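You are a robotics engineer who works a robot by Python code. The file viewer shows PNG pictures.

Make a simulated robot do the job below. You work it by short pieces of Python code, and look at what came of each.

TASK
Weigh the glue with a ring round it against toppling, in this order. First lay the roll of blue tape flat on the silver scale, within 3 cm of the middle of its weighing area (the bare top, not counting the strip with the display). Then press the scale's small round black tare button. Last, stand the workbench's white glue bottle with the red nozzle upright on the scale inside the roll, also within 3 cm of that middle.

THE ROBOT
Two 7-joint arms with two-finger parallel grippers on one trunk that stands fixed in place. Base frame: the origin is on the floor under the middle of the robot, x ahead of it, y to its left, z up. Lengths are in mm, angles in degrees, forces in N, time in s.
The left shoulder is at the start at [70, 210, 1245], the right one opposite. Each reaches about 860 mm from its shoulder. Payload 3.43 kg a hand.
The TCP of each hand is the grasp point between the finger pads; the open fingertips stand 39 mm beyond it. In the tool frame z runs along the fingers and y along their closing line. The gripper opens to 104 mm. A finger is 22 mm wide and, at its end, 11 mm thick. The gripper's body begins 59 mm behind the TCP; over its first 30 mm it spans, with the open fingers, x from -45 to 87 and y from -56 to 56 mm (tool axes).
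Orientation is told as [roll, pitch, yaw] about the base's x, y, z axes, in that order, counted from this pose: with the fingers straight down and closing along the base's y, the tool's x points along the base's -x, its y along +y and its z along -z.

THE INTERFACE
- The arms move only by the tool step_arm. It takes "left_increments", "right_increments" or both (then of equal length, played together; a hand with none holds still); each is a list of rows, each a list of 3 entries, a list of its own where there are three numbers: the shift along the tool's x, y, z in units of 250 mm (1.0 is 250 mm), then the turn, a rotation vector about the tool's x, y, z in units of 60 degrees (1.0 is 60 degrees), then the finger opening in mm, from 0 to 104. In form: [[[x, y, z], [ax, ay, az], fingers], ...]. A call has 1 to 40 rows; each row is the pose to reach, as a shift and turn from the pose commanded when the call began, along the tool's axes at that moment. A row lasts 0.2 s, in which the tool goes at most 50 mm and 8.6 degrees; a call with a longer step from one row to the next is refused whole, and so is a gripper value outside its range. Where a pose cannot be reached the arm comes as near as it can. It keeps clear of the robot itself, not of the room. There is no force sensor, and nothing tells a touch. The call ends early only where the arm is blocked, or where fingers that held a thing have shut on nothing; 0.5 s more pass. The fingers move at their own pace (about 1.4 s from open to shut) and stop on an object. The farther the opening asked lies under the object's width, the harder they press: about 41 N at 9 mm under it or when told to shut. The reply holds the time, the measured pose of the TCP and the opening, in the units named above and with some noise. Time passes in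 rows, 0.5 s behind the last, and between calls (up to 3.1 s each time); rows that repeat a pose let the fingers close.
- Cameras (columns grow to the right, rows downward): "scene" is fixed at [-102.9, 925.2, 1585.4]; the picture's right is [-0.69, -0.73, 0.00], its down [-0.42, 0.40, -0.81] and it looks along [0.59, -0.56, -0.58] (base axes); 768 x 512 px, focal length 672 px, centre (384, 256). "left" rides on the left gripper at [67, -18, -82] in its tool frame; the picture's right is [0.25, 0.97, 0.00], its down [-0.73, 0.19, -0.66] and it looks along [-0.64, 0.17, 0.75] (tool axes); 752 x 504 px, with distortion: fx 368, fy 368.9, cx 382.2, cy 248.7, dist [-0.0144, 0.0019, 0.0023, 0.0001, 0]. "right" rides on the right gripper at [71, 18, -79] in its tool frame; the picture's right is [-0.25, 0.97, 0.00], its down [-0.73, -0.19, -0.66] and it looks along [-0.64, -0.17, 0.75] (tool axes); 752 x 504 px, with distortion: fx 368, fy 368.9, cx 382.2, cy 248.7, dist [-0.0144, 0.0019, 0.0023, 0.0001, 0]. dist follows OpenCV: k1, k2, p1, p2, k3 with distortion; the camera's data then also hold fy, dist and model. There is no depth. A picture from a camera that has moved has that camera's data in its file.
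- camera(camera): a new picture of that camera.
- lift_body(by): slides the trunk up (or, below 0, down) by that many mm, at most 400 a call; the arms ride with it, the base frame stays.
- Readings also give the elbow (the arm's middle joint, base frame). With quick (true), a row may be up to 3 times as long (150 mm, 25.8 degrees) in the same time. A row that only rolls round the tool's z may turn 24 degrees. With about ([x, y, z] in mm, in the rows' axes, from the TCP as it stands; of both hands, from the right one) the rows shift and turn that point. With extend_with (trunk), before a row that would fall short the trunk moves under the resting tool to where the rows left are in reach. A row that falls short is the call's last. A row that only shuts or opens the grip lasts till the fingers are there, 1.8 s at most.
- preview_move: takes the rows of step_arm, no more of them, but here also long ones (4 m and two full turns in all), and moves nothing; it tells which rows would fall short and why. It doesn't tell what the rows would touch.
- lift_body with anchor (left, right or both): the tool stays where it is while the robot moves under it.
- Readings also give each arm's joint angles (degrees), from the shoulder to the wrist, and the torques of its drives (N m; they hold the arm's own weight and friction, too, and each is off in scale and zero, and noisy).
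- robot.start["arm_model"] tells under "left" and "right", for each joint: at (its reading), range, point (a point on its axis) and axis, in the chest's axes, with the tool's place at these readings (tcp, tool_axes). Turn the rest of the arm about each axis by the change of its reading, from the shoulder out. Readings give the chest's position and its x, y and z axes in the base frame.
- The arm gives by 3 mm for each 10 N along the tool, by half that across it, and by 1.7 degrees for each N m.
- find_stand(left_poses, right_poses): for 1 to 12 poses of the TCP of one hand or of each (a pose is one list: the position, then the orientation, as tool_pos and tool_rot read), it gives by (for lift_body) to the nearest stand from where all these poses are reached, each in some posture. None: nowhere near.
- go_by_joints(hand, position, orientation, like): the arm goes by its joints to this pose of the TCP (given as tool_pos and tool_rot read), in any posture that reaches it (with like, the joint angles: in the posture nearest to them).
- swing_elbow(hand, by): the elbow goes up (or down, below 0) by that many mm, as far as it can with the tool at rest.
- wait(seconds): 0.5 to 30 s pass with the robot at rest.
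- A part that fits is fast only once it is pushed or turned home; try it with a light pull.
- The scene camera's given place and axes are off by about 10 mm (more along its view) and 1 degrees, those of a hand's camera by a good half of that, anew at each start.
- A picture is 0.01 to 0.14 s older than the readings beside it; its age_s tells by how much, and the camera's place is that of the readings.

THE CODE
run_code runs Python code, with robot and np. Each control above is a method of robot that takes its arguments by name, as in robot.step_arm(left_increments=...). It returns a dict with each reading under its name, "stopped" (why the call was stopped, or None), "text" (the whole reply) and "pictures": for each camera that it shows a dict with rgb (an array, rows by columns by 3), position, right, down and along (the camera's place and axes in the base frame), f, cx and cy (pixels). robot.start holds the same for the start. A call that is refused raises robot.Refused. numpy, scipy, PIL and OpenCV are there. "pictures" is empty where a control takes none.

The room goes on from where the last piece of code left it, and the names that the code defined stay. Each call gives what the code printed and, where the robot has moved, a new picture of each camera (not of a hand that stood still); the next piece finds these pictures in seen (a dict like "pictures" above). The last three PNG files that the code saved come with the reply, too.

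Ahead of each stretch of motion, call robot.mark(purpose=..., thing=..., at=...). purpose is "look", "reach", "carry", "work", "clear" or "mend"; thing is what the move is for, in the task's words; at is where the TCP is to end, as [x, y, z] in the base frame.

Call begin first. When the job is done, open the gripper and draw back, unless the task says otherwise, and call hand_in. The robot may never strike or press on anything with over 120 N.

Request:
begin()

```text
The code runs in /workdir/runs/start0.
time: 0.0
left_tool_pos: [356.5, 425.2, 1145.0]
left_tool_rot: [-0.2, 0.1, 0.0]
left_finger_gap: 104.1
left_joint angles: [-5.5, 136.5, -1.1, 121.8, -55.3, 33.7, 134.5]
left_joint torques: [8.87, 11.33, 4.61, -4.57, 0.0, -0.24, -0.02]
left_elbow: [128.3, 454.0, 1495.7]
right_tool_pos: [444.3, 20.0, 1248.7]
right_tool_rot: [0.0, 0.0, -0.1]
right_finger_gap: 103.9
right_joint angles: [136.0, 1.9, -101.3, 87.0, -83.7, 46.2, 173.0]
right_joint torques: [15.51, 4.74, 4.69, -4.04, -0.12, -0.18, -0.05]
right_elbow: [323.5, -190.0, 1496.5]
trunk travel left (down, up): [-740.0, 200.0]
chest position: [4.1, 3.5, 1243.8]
chest axes: [[1.0, 0.0, -0.003], [0.0, 1.0, -0.0019], [0.003, 0.0019, 1.0]]
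at 0 s; pictures: scene, right, left
```

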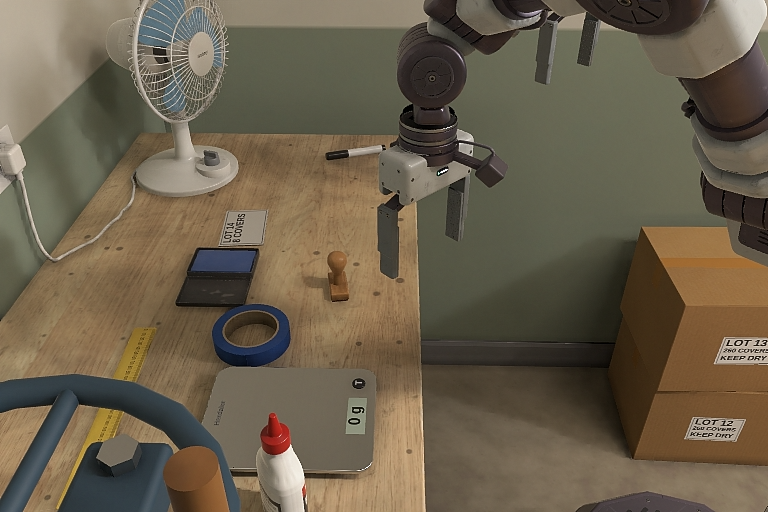

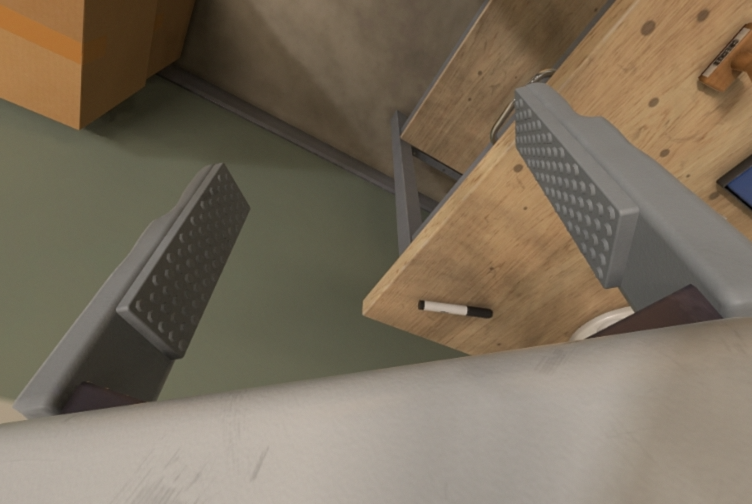

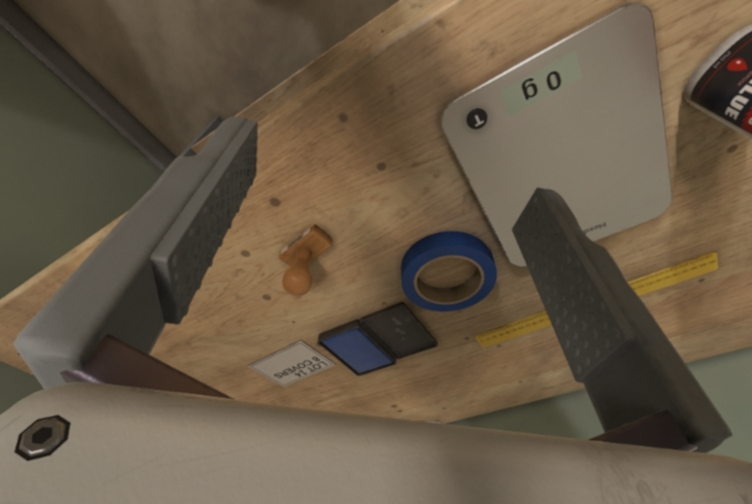

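```python
import numpy as np, cv2, json
from PIL import Image
S=robot.start
for k,v in S.items():
    if k not in('pictures','text'): print(k,v)
for n,p in S['pictures'].items():
    print(n,{k:(v if k!='rgb' else v.shape) for k,v in p.items()})
    Image.fromarray(p['rgb']).save(f'start_{n}.png')
def crop(p,box,s,name):
    im=Image.fromarray(p['rgb']).crop(box)
    im=im.resize((im.width*s,im.height*s),Image.BICUBIC); im.save(name)
P0=S['pictures']
crop(P0['scene'],(130,270,430,512),4,'a.png')
crop(P0['left'],(380,0,752,330),3,'b.png')
print([m for m in dir(robot) if not m.startswith('_')])
```

```text
stopped None
time 0.0
left_tool_pos [356.5, 425.2, 1145.0]
left_tool_rot [-0.2, 0.1, 0.0]
left_finger_gap 104.1
left_joint angles [-5.5, 136.5, -1.1, 121.8, -55.3, 33.7, 134.5]
left_joint torques [8.87, 11.33, 4.61, -4.57, 0.0, -0.24, -0.02]
left_elbow [128.3, 454.0, 1495.7]
right_tool_pos [444.3, 20.0, 1248.7]
right_tool_rot [0.0, 0.0, -0.1]
right_finger_gap 103.9
right_joint angles [136.0, 1.9, -101.3, 87.0, -83.7, 46.2, 173.0]
right_joint torques [15.51, 4.74, 4.69, -4.04, -0.12, -0.18, -0.05]
right_elbow [323.5, -190.0, 1496.5]
trunk travel left (down, up) [-740.0, 200.0]
chest position [4.1, 3.5, 1243.8]
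chest axes [[1.0, 0.0, -0.003], [0.0, 1.0, -0.0019], [0.003, 0.0019, 1.0]]
arm_model {'left': {'at': [-5.48, 136.48, -1.05, 121.78, -55.32, 33.71, 134.54], 'range': [[-66.0, 170.0], [-23.0, 147.0], [-147.0, 147.0], [2.0, 144.0], [-84.0, 84.0], [-115.0, 115.0], [-172.0, 172.0]], 'point': [[66.2, 136.5, 0.7], [66.2, 207.2, 0.8], [73.3, 280.4, 77.9], [120.1, 451.6, 254.5], [318.5, 391.4, 166.6], [348.3, 421.5, 103.8], [348.6, 421.7, 48.8]], 'axis': [[0.0, -1.0, -0.0019], [0.9957, 0.0002, -0.0924], [-0.067, -0.6872, -0.7233], [-0.0819, 0.7263, -0.6825], [-0.5807, -0.5913, -0.5596], [-0.7128, 0.7014, -0.0016], [-0.005, -0.0028, 1.0]], 'slides': [False, False, False, False, False, False, False], 'tcp': [349.3, 422.1, -95.7], 'tool_axes': [[-1.0, 0.0001, -0.005], [0.0, 1.0, 0.0028], [0.005, 0.0028, -1.0]]}, 'right': {'at': [135.98, 1.89, -101.31, 86.97, -83.67, 46.24, 173.01], 'range': [[-66.0, 170.0], [-23.0, 147.0], [-147.0, 147.0], [2.0, 144.0], [-84.0, 84.0], [-115.0, 115.0], [-172.0, 172.0]], 'point': [[66.2, -141.2, 0.2], [66.2, -211.9, 0.0], [140.0, -215.5, 76.8], [317.1, -194.4, 252.6], [382.4, 21.0, 258.5], [437.0, 14.5, 206.3], [437.3, 14.7, 151.3]], 'axis': [[0.0, -1.0, -0.0019], [0.7212, 0.0013, -0.6928], [0.6924, -0.0343, 0.7207], [-0.7027, 0.1947, 0.6843], [0.6827, -0.0861, 0.7256], [0.1215, 0.9926, 0.0035], [0.0052, 0.0028, -1.0]], 'slides': [False, False, False, False, False, False, False], 'tcp': [438.0, 15.1, 6.9], 'tool_axes': [[-1.0, -0.0002, -0.0052], [-0.0002, 1.0, 0.0028], [0.0052, 0.0028, -1.0]]}}
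scene {'position': array([-102.9,  925.2, 1585.4]), 'right': array([-0.6881, -0.7256,  0.    ]), 'down': array([-0.4208,  0.3991, -0.8146]), 'along': array([ 0.5911, -0.5606, -0.58  ]), 'f': 672.1, 'cx': 384.0, 'cy': 256.0, 'age_s': 0.083, 'rgb': (512, 768, 3)}
right {'position': array([ 374.7,   39.1, 1326.3]), 'right': array([ 2.525e-01,  9.676e-01, -6.000e-04]), 'down': array([ 0.7309, -0.1903,  0.6554]), 'along': array([ 0.634 , -0.1659, -0.7553]), 'f': 368.0, 'cx': 382.2, 'cy': 248.7, 'fy': 368.9, 'dist': array([-0.0144,  0.0019,  0.0023,  0.0001,  0.    ]), 'model': 'radial', 'age_s': 0.079, 'rgb': (504, 752, 3)}
left {'position': array([ 289.5,  408.4, 1226.5]), 'right': array([-0.2533,  0.9674, -0.0022]), 'down': array([0.7294, 0.1925, 0.6565]), 'along': array([ 0.6355,  0.1648, -0.7544]), 'f': 368.0, 'cx': 382.2, 'cy': 248.7, 'fy': 368.9, 'dist': array([-0.0144,  0.0019,  0.0023,  0.0001,  0.    ]), 'model': 'radial', 'age_s': 0.091, 'rgb': (504, 752, 3)}
['Refused', 'start']
at 0 s; pictures: start_left.png, a.png, b.png
```

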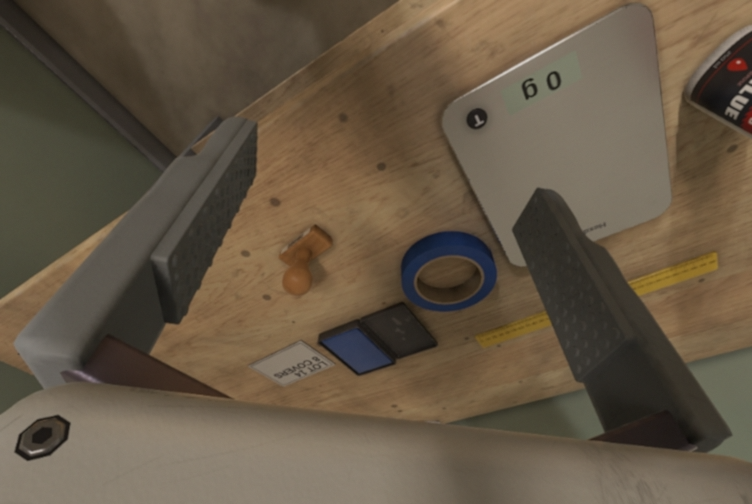

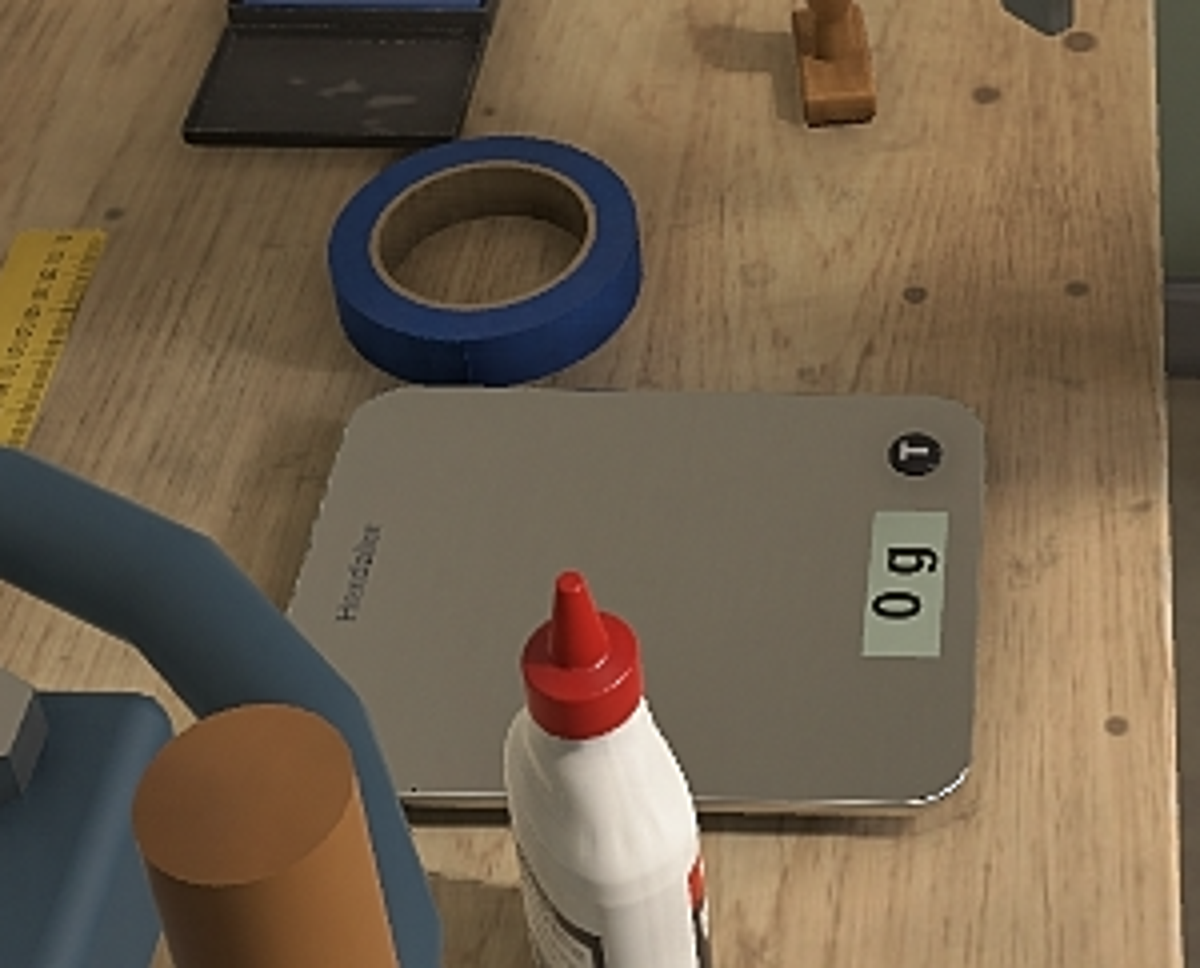

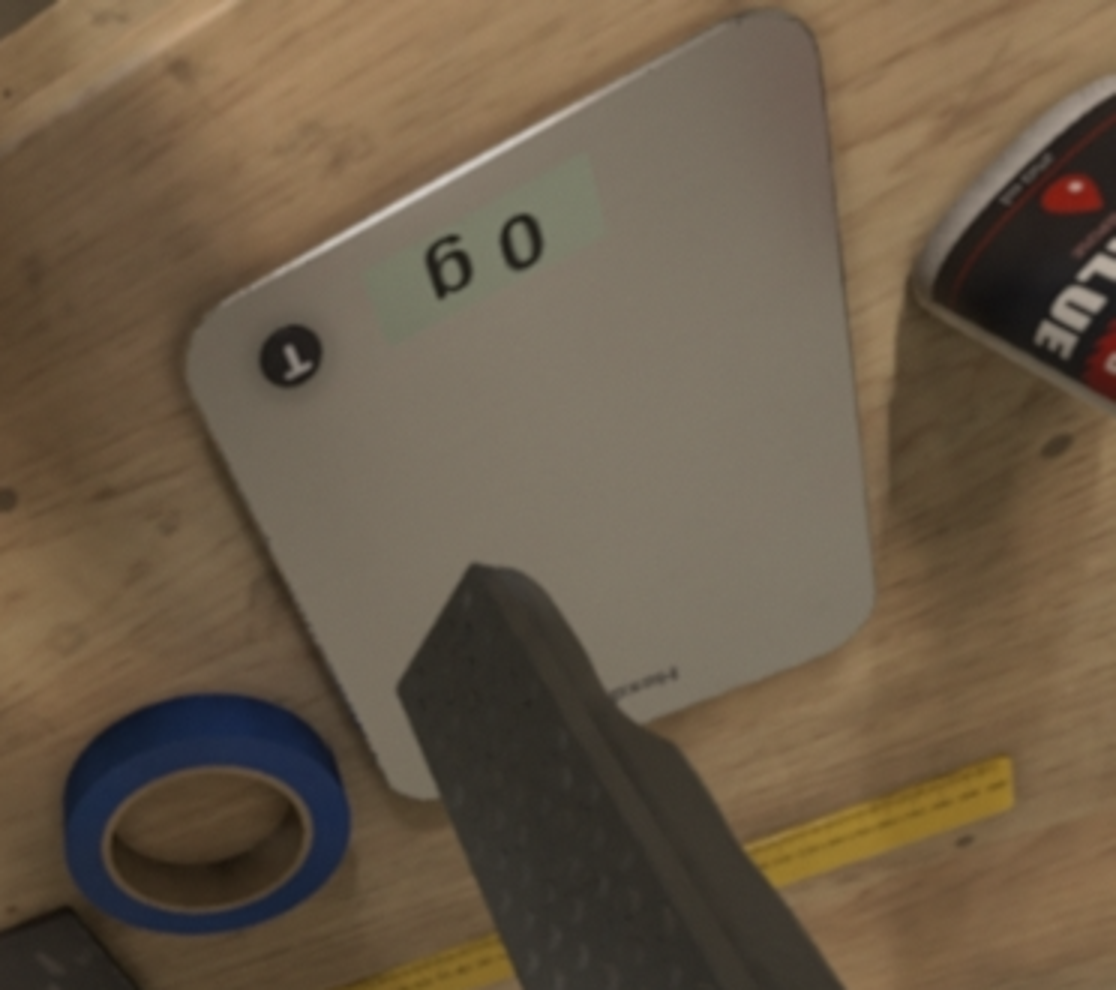

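```python
from scipy.spatial.transform import Rotation as Rot
def ray(p,u,v):
    if 'dist' in p and p['dist'] is not None:
        K=np.array([[p['f'],0,p['cx']],[0,p.get('fy',p['f']),p['cy']],[0,0,1]])
        x,y=cv2.undistortPoints(np.array([[[u,v]]],float),K,np.array(p['dist'],float))[0,0]
    else:
        x,y=(u-p['cx'])/p['f'],(v-p['cy'])/p['f']
    d=x*np.array(p['right'])+y*np.array(p['down'])+np.array(p['along'])
    return np.array(p['position'],float),d/np.linalg.norm(d)
def proj(p,X):
    X=np.atleast_2d(X)-p['position']
    c=np.c_[X@p['right'],X@p['down'],X@p['along']]
    x,y=c[:,0]/c[:,2],c[:,1]/c[:,2]
    if 'dist' in p:
        k1,k2,p1,p2,k3=p['dist']; r2=x*x+y*y; g=1+k1*r2+k2*r2**2+k3*r2**3
        x,y=x*g+2*p1*x*y+p2*(r2+2*x*x), y*g+p1*(r2+2*y*y)+2*p2*x*y
    return np.c_[x*p['f']+p['cx'],y*p.get('fy',p['f'])+p['cy']]
def tri(*obs):
    A=np.zeros((3,3));b=np.zeros(3);R=[]
    for p,u,v in obs:
        o,d=ray(p,u,v);M=np.eye(3)-np.outer(d,d);A+=M;b+=M@o;R.append((o,M))
    X=np.linalg.solve(A,b)
    return X.round(1),[round(float(np.linalg.norm(M@(X-o))),1) for o,M in R]
def onz(p,u,v,z):
    o,d=ray(p,u,v);return o+d*(z-o[2])/d[2]
sc,lf,rt=P0['scene'],P0['left'],P0['right']
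print('btn',tri((sc,358.6,383.5),(lf,477,118.3)))
print('stamp knob',tri((sc,337,260),(lf,296.5,280)))
print('ruler',tri((sc,156,328),(lf,476,336)))
print('knot',tri((sc,359,343.7),(lf,381,166)))
print('knot',tri((sc,399,342.3),(lf,343,117.6)))
print('knot',tri((sc,376.6,293.8),(lf,275,202)))
print('knot',tri((sc,409,451.4),(lf,275,202)))
def cropg(p,box,s,name,step=10):
    im=Image.fromarray(p['rgb']).crop(box)
    a=np.array(im.resize((im.width*s,im.height*s),Image.BICUBIC))
    for u in range((box[0]//step+1)*step,box[2],step):
        x=int((u-box[0]+.5)*s); cv2.line(a,(x,0),(x,8),(0,255,255),1)
        if u%(2*step)==0: cv2.putText(a,str(u),(x-14,22),0,.45,(0,255,255),1)
    for v in range((box[1]//step+1)*step,box[3],step):
        y=int((v-box[1]+.5)*s); cv2.line(a,(0,y),(8,y),(0,255,255),1)
        if v%(2*step)==0: cv2.putText(a,str(v),(10,y+4),0,.45,(0,255,255),1)
    Image.fromarray(a).save(name)
cropg(sc,(130,130,430,380),4,'a.png')
cropg(lf,(180,80,520,400),4,'b.png')
cropg(rt,(350,0,752,360),3,'c.png')
```

```text
btn (array([382.8, 513.6, 924.1]), [1.8, 1.8])
stamp knob (array([565.9, 392.2, 971.2]), [0.1, 0.1])
ruler (array([684.3, 650.5, 909.7]), [1.3, 1.3])
knot (array([454.4, 449.5, 907.6]), [2.0, 2.0])
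knot (array([416.8, 405. , 907.3]), [2.6, 2.6])
knot (array([517.9, 354.9, 912.9]), [2.2, 2.2])
knot (array([445.9, 394.8, 816.2]), [125.4, 125.4])
at 0 s; pictures: a.png, b.png, c.png
```

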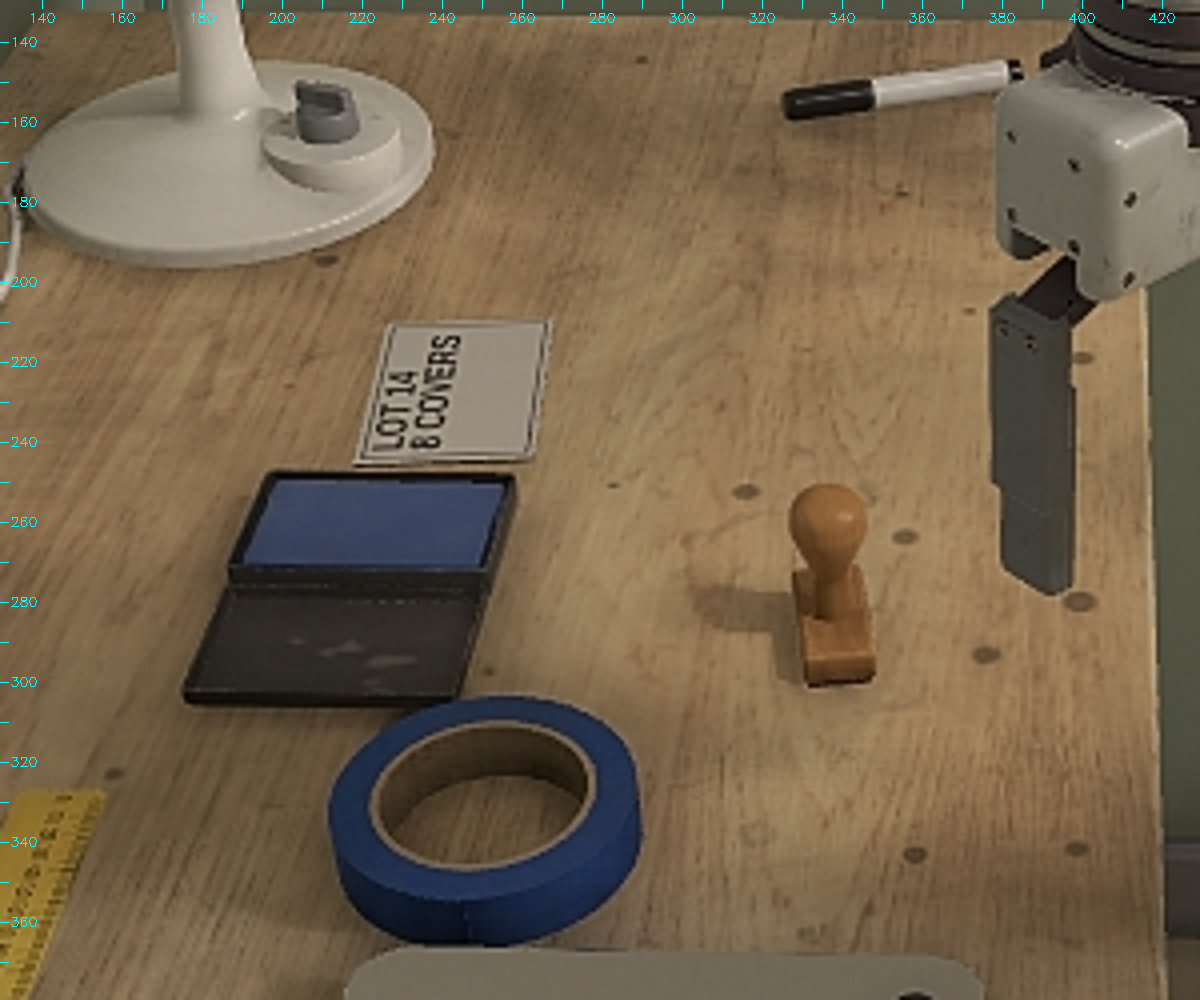

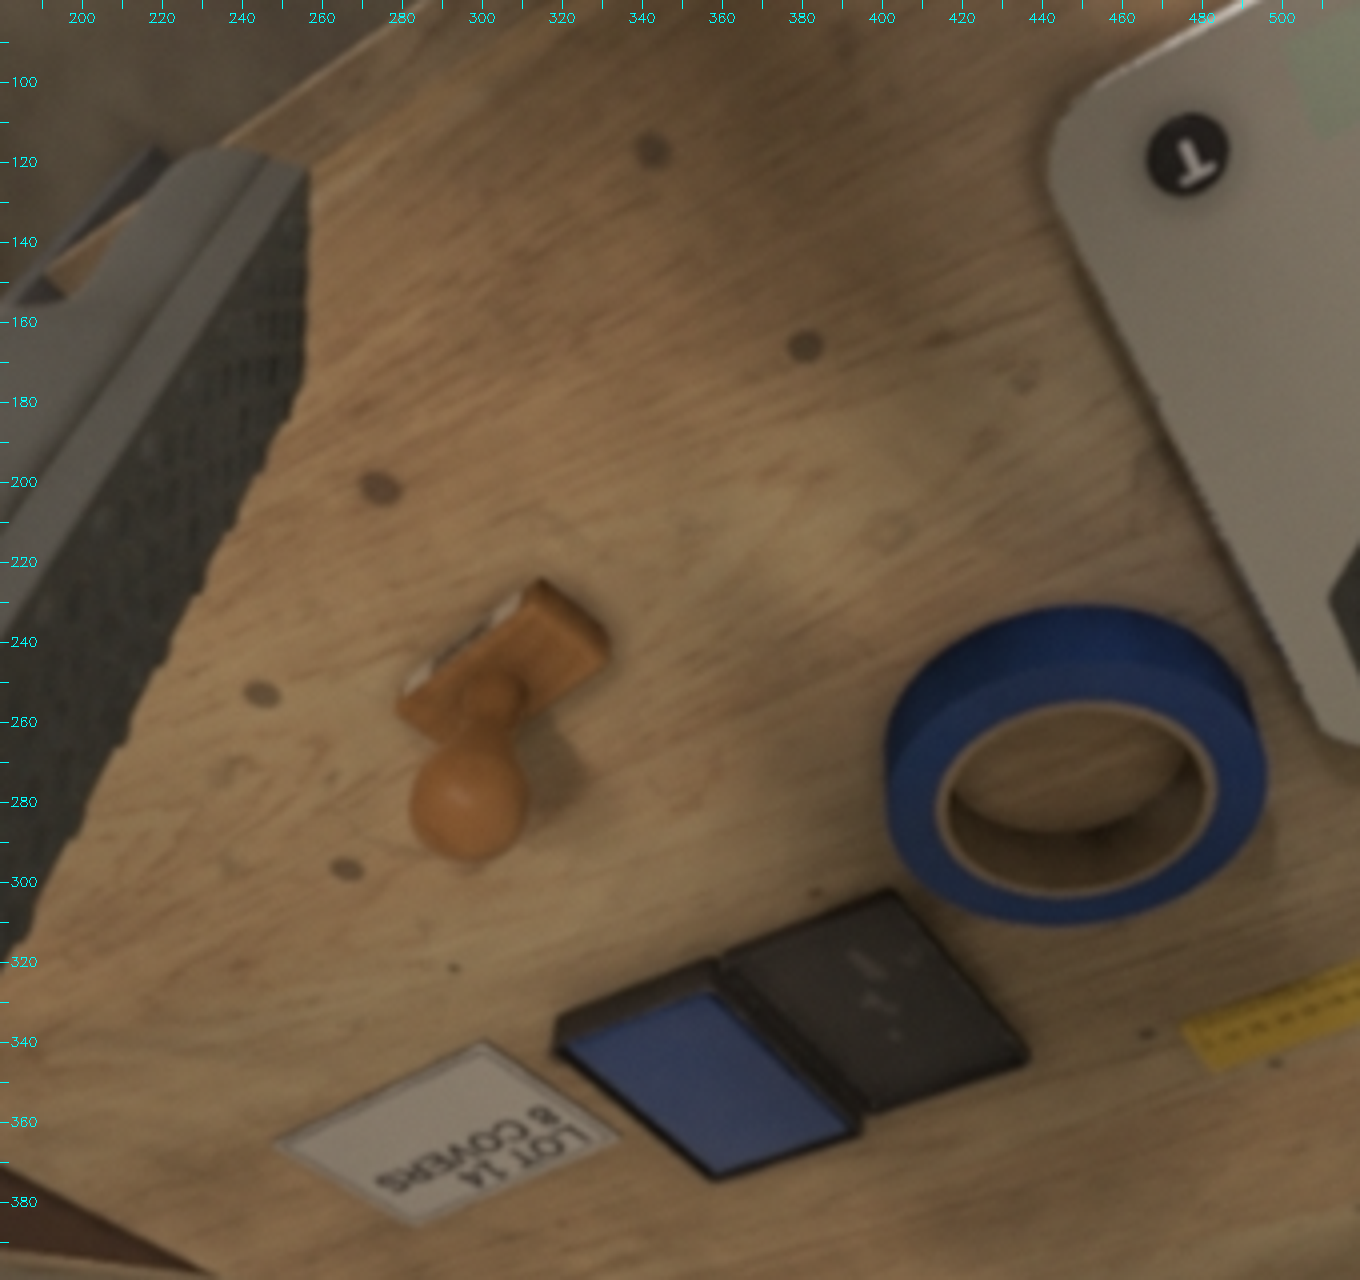

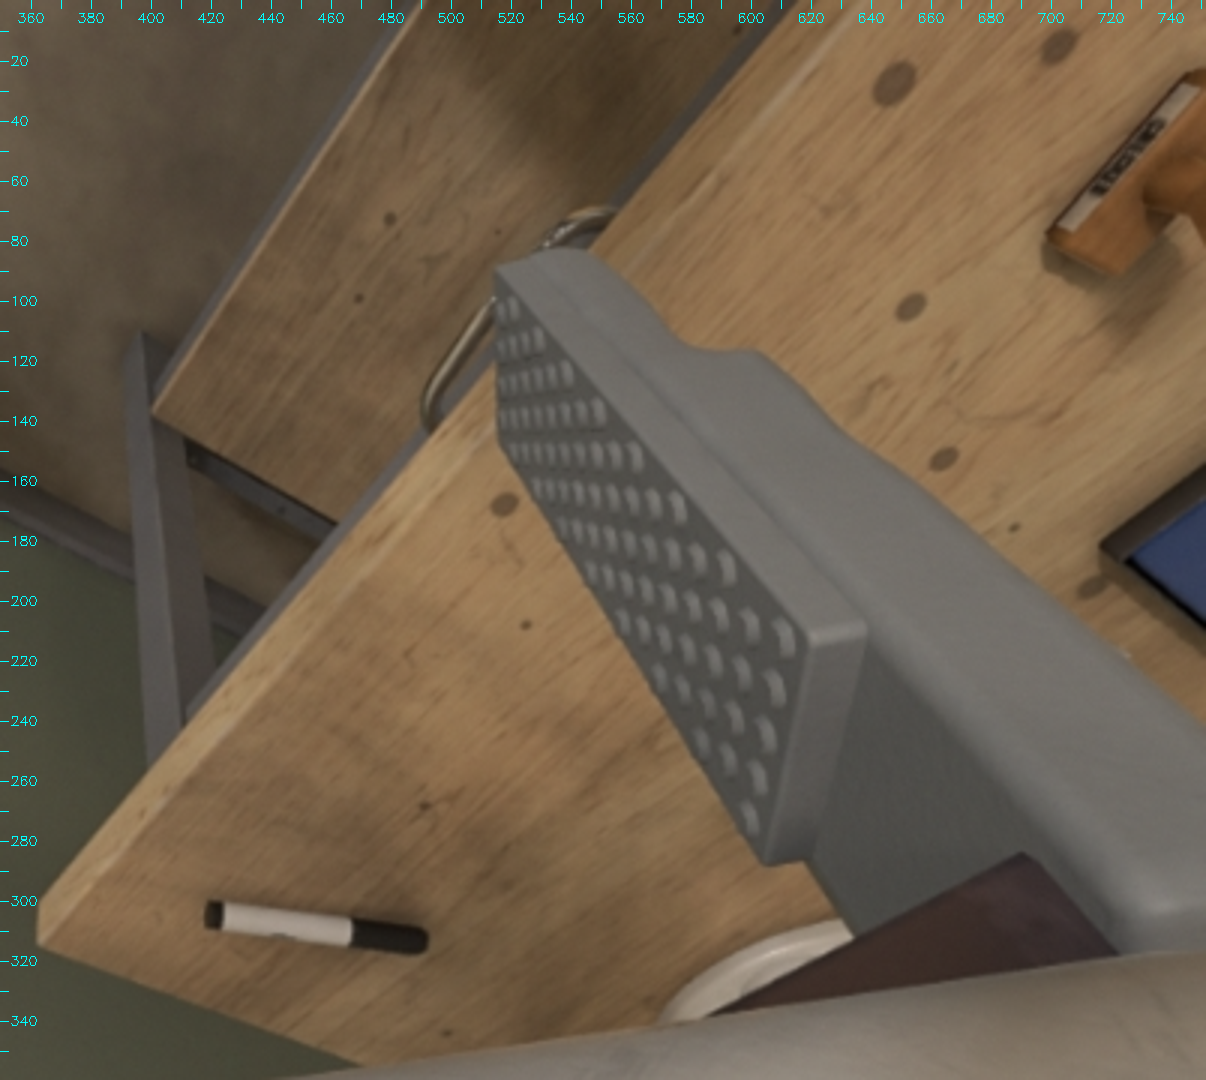

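```python
from scipy.optimize import least_squares
R0=np.diag([-1.,1,-1])
def RT(rpy): return Rot.from_euler('xyz',rpy,degrees=True).as_matrix()@R0
def RPY(R): return Rot.from_matrix(R@R0.T).as_euler('xyz',degrees=True)
def corr(p,c):
    q=dict(p); R=np.c_[p['right'],p['down'],p['along']]
    U,_,Vt=np.linalg.svd(R);R=U@Vt
    q['position']=np.array(p['position'])+R@c[:3]
    R2=R@Rot.from_rotvec(np.radians(c[3:])).as_matrix()
    q['right'],q['down'],q['along']=R2.T
    return q
views={'s0':('scene',sc),'l0':('left',lf),'r0':('right',rt)}
pts={ # name:(on table, obs)
'k1':(1,{'s0':(358.3,343.3),'l0':(381,166)}),
'k2':(1,{'s0':(398.8,341.8),'l0':(342.7,117.4)}),
'k3':(1,{'s0':(376.1,293.3),'l0':(274.8,201.6),'r0':(702.5,15.3)}),
'k4':(1,{'s0':(355.8,263.8),'l0':(244.9,253),'r0':(653.2,101.8)}),
'k5':(1,{'s0':(316,252.5),'l0':(266,296.8),'r0':(664.3,152.5)}),
'k6':(1,{'s0':(283,250.8),'l0':(293,321.6),'r0':(687.7,175.3)}),
'k7':(1,{'s0':(158,323),'l0':(466.4,337.8)}),
'k8':(1,{'s0':(399.4,279.9),'r0':(647.7,27.3)}),
'k9':(1,{'s0':(400,219),'r0':(517.7,167.7)}),
'k10':(1,{'s0':(371.9,207.4),'r0':(524.8,207.8)}),
'k11':(1,{'s0':(289.9,144.5),'r0':(498.7,343.8)}),
'k12':(1,{'s0':(355.2,177.6),'r0':(491.2,268.2)}),
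'k13':(1,{'s0':(251.8,297.3),'l0':(383.3,302.6)}),
'c1':(1,{'s0':(267.7,209.3),'l0':(247.8,365.3)}),
'c2':(1,{'s0':(263,244.5),'l0':(300.4,339)}),
'c3':(1,{'s0':(218,246),'l0':(335,364)}),
'c4':(1,{'s0':(226,210.3),'l0':(283.3,386.3)}),
'btn':(0,{'s0':(358.2,383.1),'l0':(476.6,118.1)}),
}
cams=['scene','left','right']
def BA(verbose=True):
    names=list(pts)
    X0=[tri(*[(views[v][1],*uv) for v,uv in pts[n][1].items()])[0] for n in names]
    x0=np.r_[np.zeros(18),909,np.ravel(X0)]
    def f(x):
        C={c:x[6*i:6*i+6] for i,c in enumerate(cams)}
        V={v:corr(p,C[c]) for v,(c,p) in views.items()}
        r=list(C['scene']/[6,6,10,.6,.6,.6])+list(C['left']/[3.5,3.5,4,.35,.35,.35])+list(C['right']/[3.5,3.5,4,.35,.35,.35])
        for i,n in enumerate(names):
            X=x[19+3*i:22+3*i]
            if pts[n][0]: r.append((X[2]-x[18])/.3)
            for v,uv in pts[n][1].items(): r+=list((proj(V[v],X)[0]-uv)/.7)
        return np.array(r)
    s=least_squares(f,x0)
    cov=np.linalg.inv(s.jac.T@s.jac); sd=np.sqrt(np.diag(cov))
    C={c:s.x[6*i:6*i+6] for i,c in enumerate(cams)}
    XX={n:s.x[19+3*i:22+3*i] for i,n in enumerate(names)}
    if verbose:
        print('cost',s.cost,len(s.fun)-len(x0),'table',s.x[18].round(1),sd[18].round(1))
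        for i,c in enumerate(cams): print(c,C[c].round(2),sd[6*i:6*i+6].round(2))
        for i,n in enumerate(names):
            if not pts[n][0]: print(n,XX[n].round(1),sd[19+3*i:22+3*i].round(1))
    return C,s.x[18],XX
C,ZT,XX=BA()
s0,l0,r0=corr(sc,C['scene']),corr(lf,C['left']),corr(rt,C['right'])
def ortho(p,z,xr,yr,s=2):
    xs=np.arange(xr[1],xr[0],-1/s); ys=np.arange(yr[1],yr[0],-1/s)
    Y,X=np.meshgrid(ys,xs)
    uv=proj(p,np.c_[X.ravel(),Y.ravel(),np.full(X.size,z)]).astype(np.float32)
    a=cv2.remap(p['rgb'],uv[:,0].reshape(X.shape),uv[:,1].reshape(X.shape),cv2.INTER_CUBIC)
    for x in range(int(np.ceil(xr[0]/50)*50),xr[1],50):
        r=int((xr[1]-x)*s); cv2.putText(a,str(x),(2,r),0,.45,(0,255,255),1)
        for y in range(int(np.ceil(yr[0]/50)*50),yr[1],50):
            c=int((yr[1]-y)*s); cv2.drawMarker(a,(c,r),(0,255,255),cv2.MARKER_CROSS,7); cv2.putText(a,str(y),(c-12,12),0,.45,(0,255,255),1)
    return a
Image.fromarray(ortho(s0,ZT+15,(200,700),(350,850))).save('a.png')
Image.fromarray(ortho(l0,ZT+15,(200,700),(350,850))).save('b.png')
# finger check
def fingerpts(pos,rpy,g=104,tip=39):
    R=RT(rpy);return np.array([pos+R@[x,sy*(g/2+t),tip] for sy in(-1,1) for x in(-11,11) for t in (0,11)])
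a=sc['rgb'].copy(); a=cv2.resize(a,None,fx=4,fy=4,interpolation=cv2.INTER_CUBIC)
for h in('left','right'):
    for u,v in proj(s0,fingerpts(np.array(S[h+'_tool_pos']),S[h+'_tool_rot'])): cv2.circle(a,(int(u*4+2),int(v*4+2)),3,(255,0,0),-1)
Image.fromarray(a[0:1200,1400:2500]).save('c.png')
print(proj(l0,fingerpts(np.array(S['left_tool_pos']),S['left_tool_rot'])).round(1))
print(proj(r0,fingerpts(np.array(S['right_tool_pos']),S['right_tool_rot'])).round(1))
```

```text
cost 8.501033562715953 42 table 894.7 4.7
scene [-1.5   4.34 -1.04 -0.11  0.16 -0.04] [4.37 4.37 8.19 0.19 0.24 0.22]
left [-2.45 -5.05 -3.7   0.23 -0.32  0.42] [2.82 2.72 3.04 0.25 0.26 0.23]
right [ 4.    4.79  1.44 -0.4   0.46  0.1 ] [3.11 3.01 3.23 0.26 0.28 0.23]
btn [381.6 512.1 914.4] [3.1 3.3 4.6]
[[248.2 187.8]
 [218.1 181.8]
 [249.2 133.7]
 [215.7 126.2]
 [501.1 239.6]
 [524.6 244.5]
 [526.6 196.8]
 [552.  202.8]]
[[250.  224.7]
 [225.7 230.1]
 [221.7 178.7]
 [195.3 185.3]
 [512.7 167. ]
 [544.1 160.2]
 [511.1 108. ]
 [546.3  99.6]]
at 0 s; pictures: a.png, b.png, c.png
```

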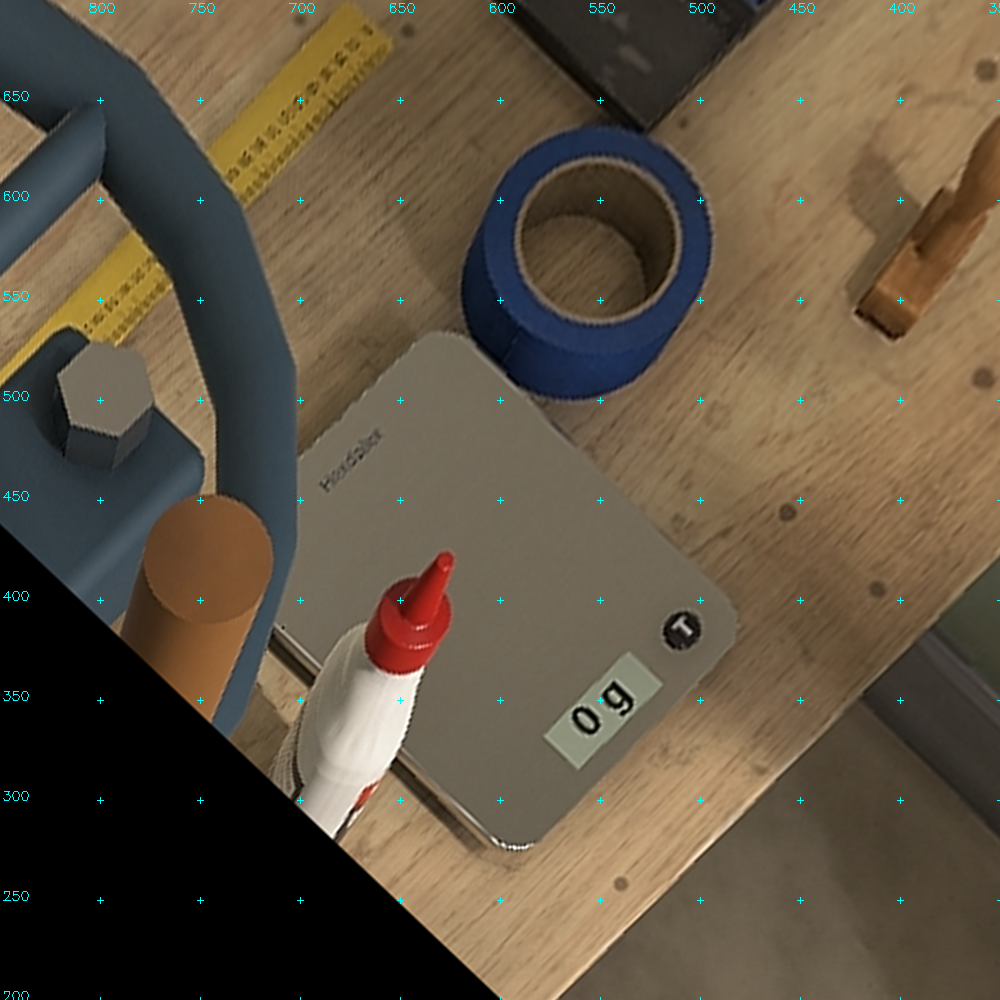

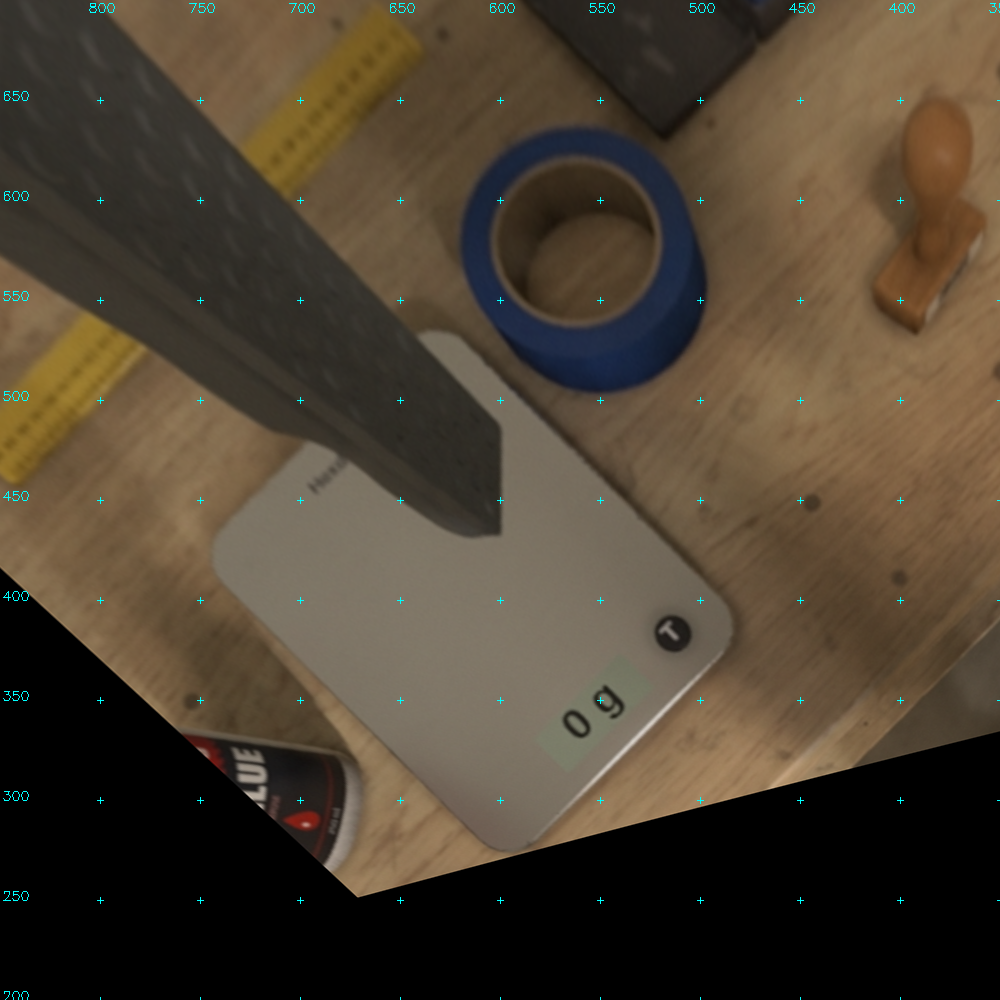

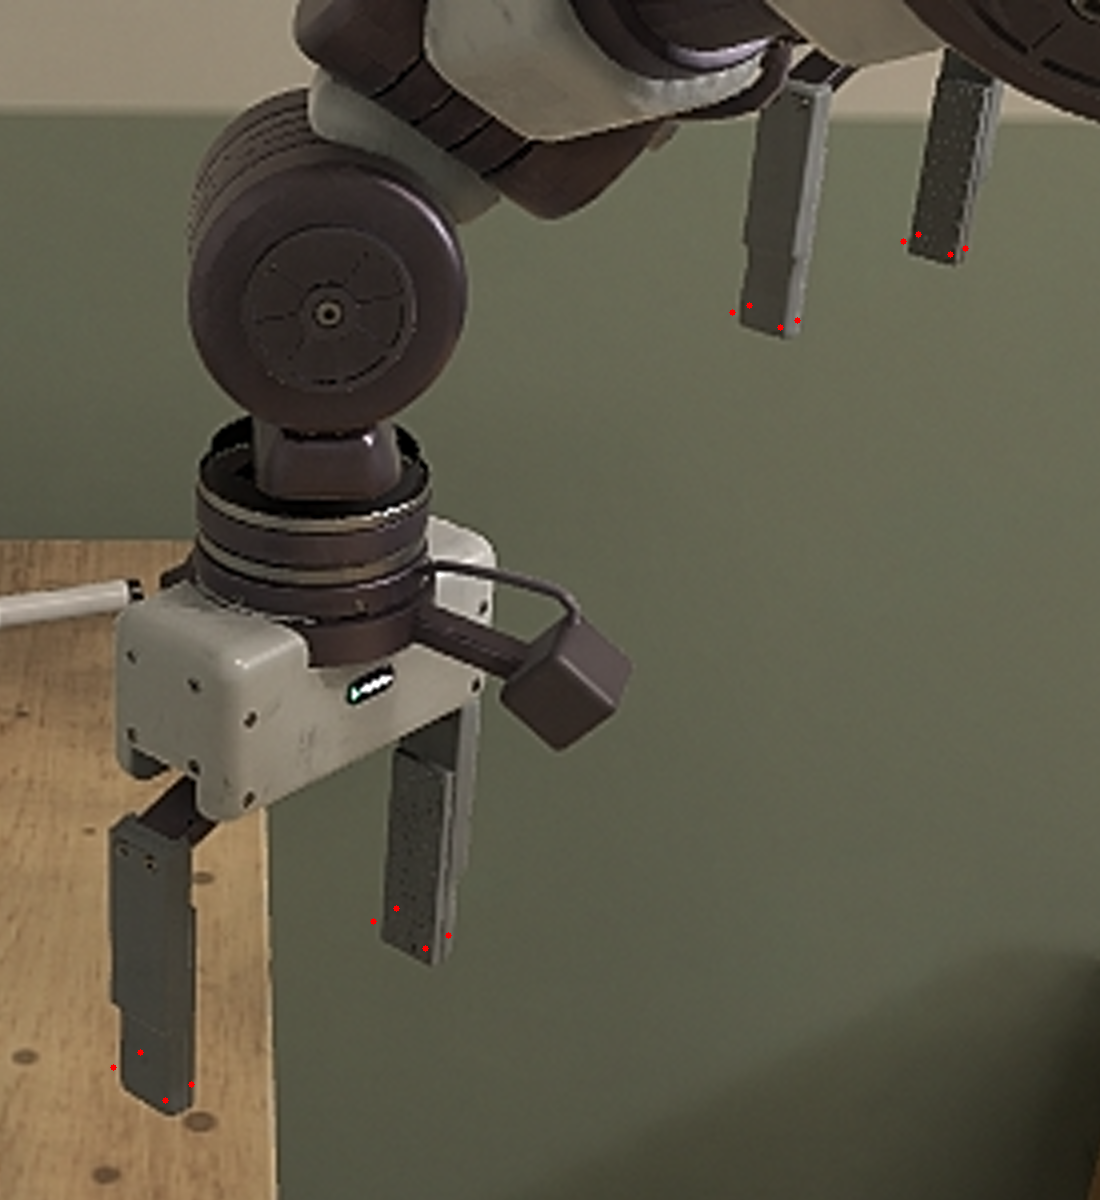

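```python
cropg(lf,(140,100,300,330),5,'a.png')
cropg(lf,(490,170,650,400),5,'b.png')
cropg(sc,(370,180,480,290),9,'c.png')
print(proj(lf,fingerpts(np.array(S['left_tool_pos']),S['left_tool_rot'])).round(1))
print(proj(rt,fingerpts(np.array(S['right_tool_pos']),S['right_tool_rot'])).round(1))
print(proj(sc,fingerpts(np.array(S['left_tool_pos']),S['left_tool_rot'])).round(1))
print(proj(sc,fingerpts(np.array(S['right_tool_pos']),S['right_tool_rot'])).round(1))
for i in range(4):
    r=robot.camera(camera='left'); p=r['pictures']['left']; print({k:v for k,v in r.items() if k!='pictures'},p['position'],p['along'])
```

```text
[[236.  169.7]
 [204.7 163. ]
 [236.2 112. ]
 [201.4 103.7]
 [495.8 226.5]
 [519.8 231.9]
 [521.9 181.7]
 [547.9 188.1]]
[[264.3 238.9]
 [240.2 244.1]
 [237.8 194.8]
 [211.6 201.1]
 [525.5 183.7]
 [556.9 177.2]
 [525.  127. ]
 [560.  119. ]]
[[443.8 234.3]
 [449.5 231.1]
 [456.6 241.3]
 [462.4 237.9]
 [385.3 267.6]
 [378.6 271.4]
 [398.1 275.6]
 [391.4 279.5]]
[[576.5  63.4]
 [580.3  61.7]
 [588.3  66.8]
 [592.1  65.2]
 [537.9  79.6]
 [533.5  81.4]
 [549.9  83.4]
 [545.5  85.3]]
{'stopped': None, 'text': 'taken', 'taken': ''} [ 289.5  408.4 1226.5] [ 0.6355  0.1648 -0.7544]
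{'stopped': None, 'text': 'taken', 'taken': ''} [ 289.5  408.4 1226.5] [ 0.6355  0.1648 -0.7544]
{'stopped': None, 'text': 'taken', 'taken': ''} [ 289.5  408.4 1226.5] [ 0.6355  0.1648 -0.7544]
{'stopped': None, 'text': 'taken', 'taken': ''} [ 289.5  408.4 1226.5] [ 0.6355  0.1648 -0.7544]
at 0 s; pictures: a.png, b.png, c.png
```

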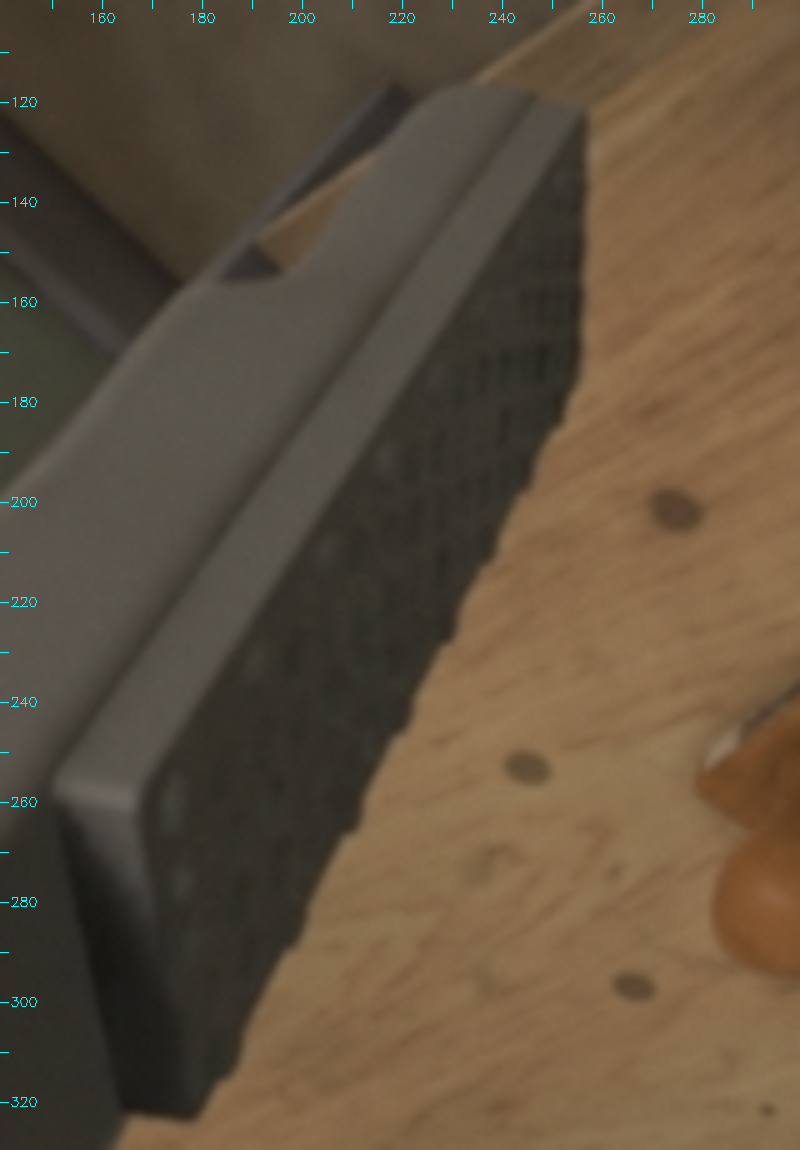

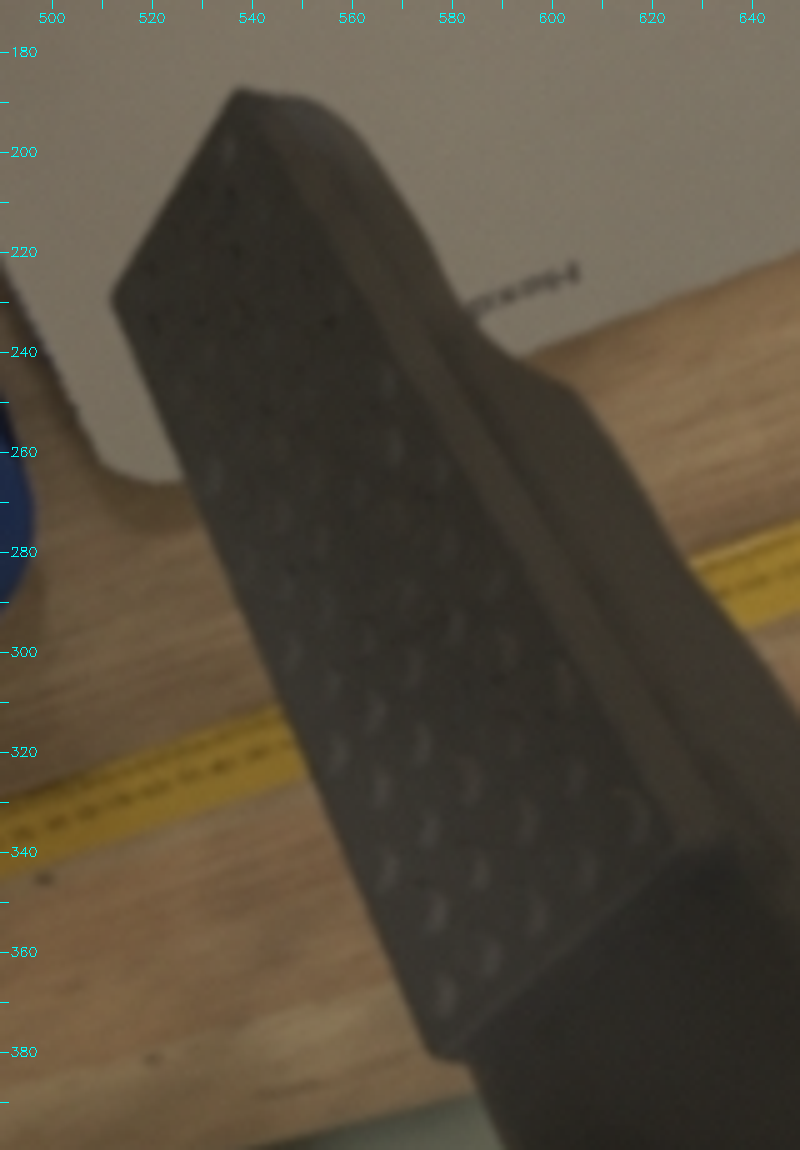

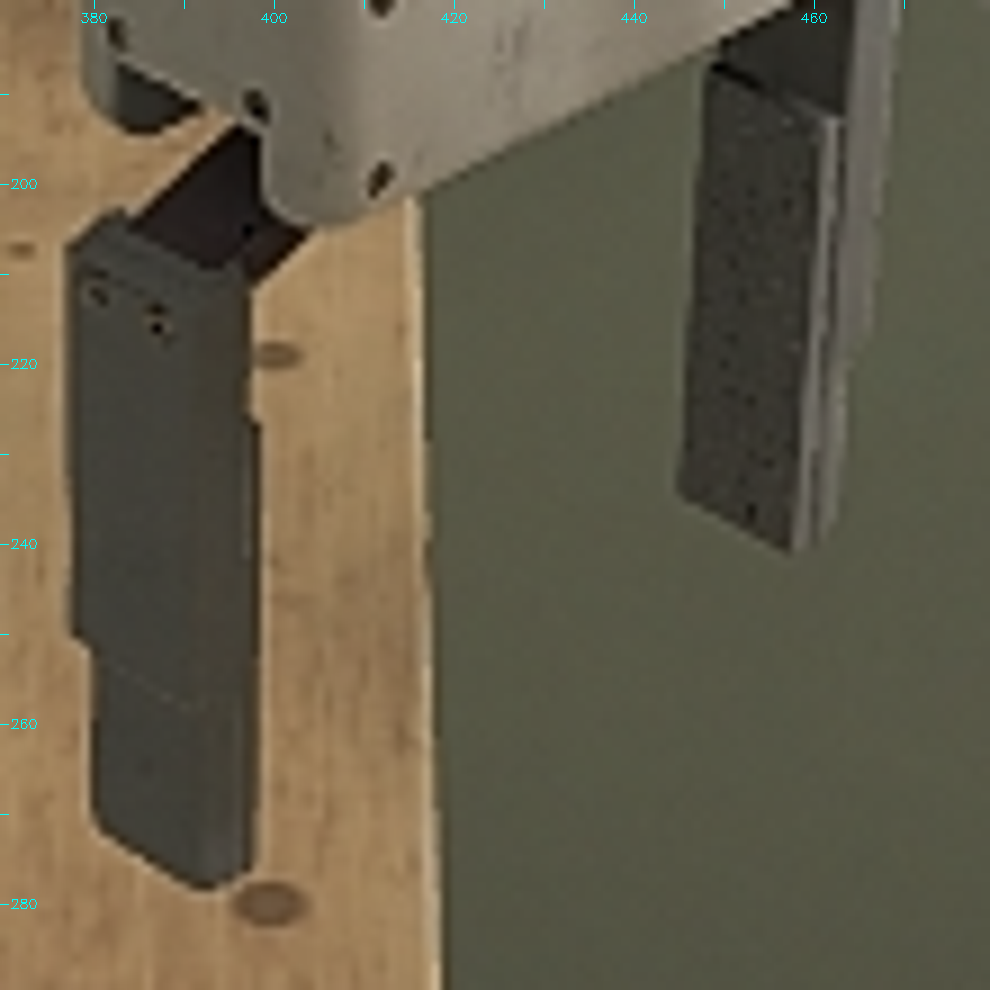

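```python
poses={'L0':(np.array(S['left_tool_pos']),RT(S['left_tool_rot'])),'R0':(np.array(S['right_tool_pos']),RT(S['right_tool_rot']))}
# (pose, view, sx, sy, top?, u,v)
fobs=[('L0','l0',1,-1,0,257,121),('L0','l0',-1,-1,0,255.5,175.5),('L0','l0',1,1,0,537,186.8),('L0','l0',-1,1,0,511.5,229.3),
('L0','l0',1,-1,1,167,261.5),('L0','l0',-1,-1,1,179,324),('L0','l0',1,1,1,627,340),('L0','l0',-1,1,1,575.5,381.5),
('R0','r0',1,-1,0,223,162.5),('R0','r0',-1,-1,0,250,208),('R0','r0',1,1,0,514,89),('R0','r0',-1,1,0,515.7,146),
('R0','r0',1,1,1,619.5,213),('R0','r0',-1,1,1,604,288.5),
('L0','s0',-1,-1,0,444.6,234.3),('L0','s0',1,-1,0,457.5,241.2),('L0','s0',1,1,0,398,275.8),('L0','s0',-1,-1,1,447.5,187),('L0','s0',1,-1,1,460.8,193),
('R0','s0',-1,-1,0,577,62),('R0','s0',1,-1,0,588.5,66),('R0','s0',1,1,0,549.5,82.5)]
def BA(verbose=True):
    names=list(pts); vn=[v for v in views if views[v][0]!='scene']
    X0=[tri(*[(views[v][1],*uv) for v,uv in pts[n][1].items()])[0] for n in names]
    n0=23+6*len(vn)
    x0=np.r_[np.zeros(18),900,10.7,52,39,-16,np.zeros(6*len(vn)),np.ravel(X0)]
    def getV(x):
        C={c:x[6*i:6*i+6] for i,c in enumerate(cams)}
        V={v:corr(p,C[c]+(x[23+6*vn.index(v):29+6*vn.index(v)] if v in vn else 0)) for v,(c,p) in views.items()}
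        return C,V
    def f(x):
        C,V=getV(x)
        r=list(C['scene']/[6,6,10,.6,.6,.6])+list(C['left']/[4,4,5,.45,.45,.45])+list(C['right']/[4,4,5,.45,.45,.45])
        w,g,zt,zp=x[19:23]; r+=[(w-10.8)/.4,(g-52)/.4,(zt-39)/.6,(zp+16)/10]
        r+=list((x[23:n0].reshape(-1,6)/[.4,.4,.4,.08,.08,.08]).ravel())
        for ps,v,sx,sy,top,u,vv in fobs:
            o,R=poses[ps]; X=o+R@[sx*w,sy*g,zp if top else zt]
            cam=V[v] if v[0]=='s' else corr(views[v][1],C[views[v][0]])
            r+=list((proj(cam,X)[0]-[u,vv])/(0.7 if v[0]=='s' else 1.2))
        for i,n in enumerate(names):
            X=x[n0+3*i:n0+3+3*i]
            if pts[n][0]: r.append((X[2]-x[18])/.3)
            for v,uv in pts[n][1].items(): r+=list((proj(V[v],X)[0]-uv)/.6)
        return np.array(r)
    s=least_squares(f,x0)
    cov=np.linalg.inv(s.jac.T@s.jac); sd=np.sqrt(np.diag(cov))
    C,V=getV(s.x)
    XX={n:s.x[n0+3*i:n0+3+3*i] for i,n in enumerate(names)}
    if verbose:
        print('cost',s.cost,len(s.fun)-len(x0),'max',np.abs(s.fun).max().round(1),'table',s.x[18].round(1),sd[18].round(1),'finger',s.x[19:23].round(1))
        for i,c in enumerate(cams): print(c,C[c].round(2),sd[6*i:6*i+6].round(2))
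        for i,n in enumerate(names):
            if not pts[n][0]: print(n,XX[n].round(1),sd[n0+3*i:n0+3+3*i].round(1))
    return C,V,s.x[18],XX
C,V,ZT,XX=BA()
s0,l0,r0=V['s0'],V['l0'],V['r0']
Image.fromarray(ortho(s0,XX['btn'][2]-2,(200,700),(350,850))).save('a.png')
Image.fromarray(ortho(l0,XX['btn'][2]-2,(200,700),(350,850))).save('b.png')
cropg(sc,(0,340,330,512),4,'c.png')
```

```text
cost 16.10938663109515 86 max 2.9 table 899.5 1.6 finger [ 10.5  52.3  39.2 -29.6]
scene [-2.89  0.41  5.63  0.01  0.18  0.04] [2.22 1.82 3.39 0.12 0.16 0.1 ]
left [-5.56 -1.65 -2.55 -0.   -0.47  0.36] [0.41 0.55 0.8  0.15 0.17 0.1 ]
right [ 3.36 11.58  1.9  -0.28  0.44  0.14] [0.45 0.57 0.82 0.17 0.17 0.12]
btn [386.5 508.8 918.3] [1.  1.  1.7]
at 0 s; pictures: a.png, b.png, c.png
```

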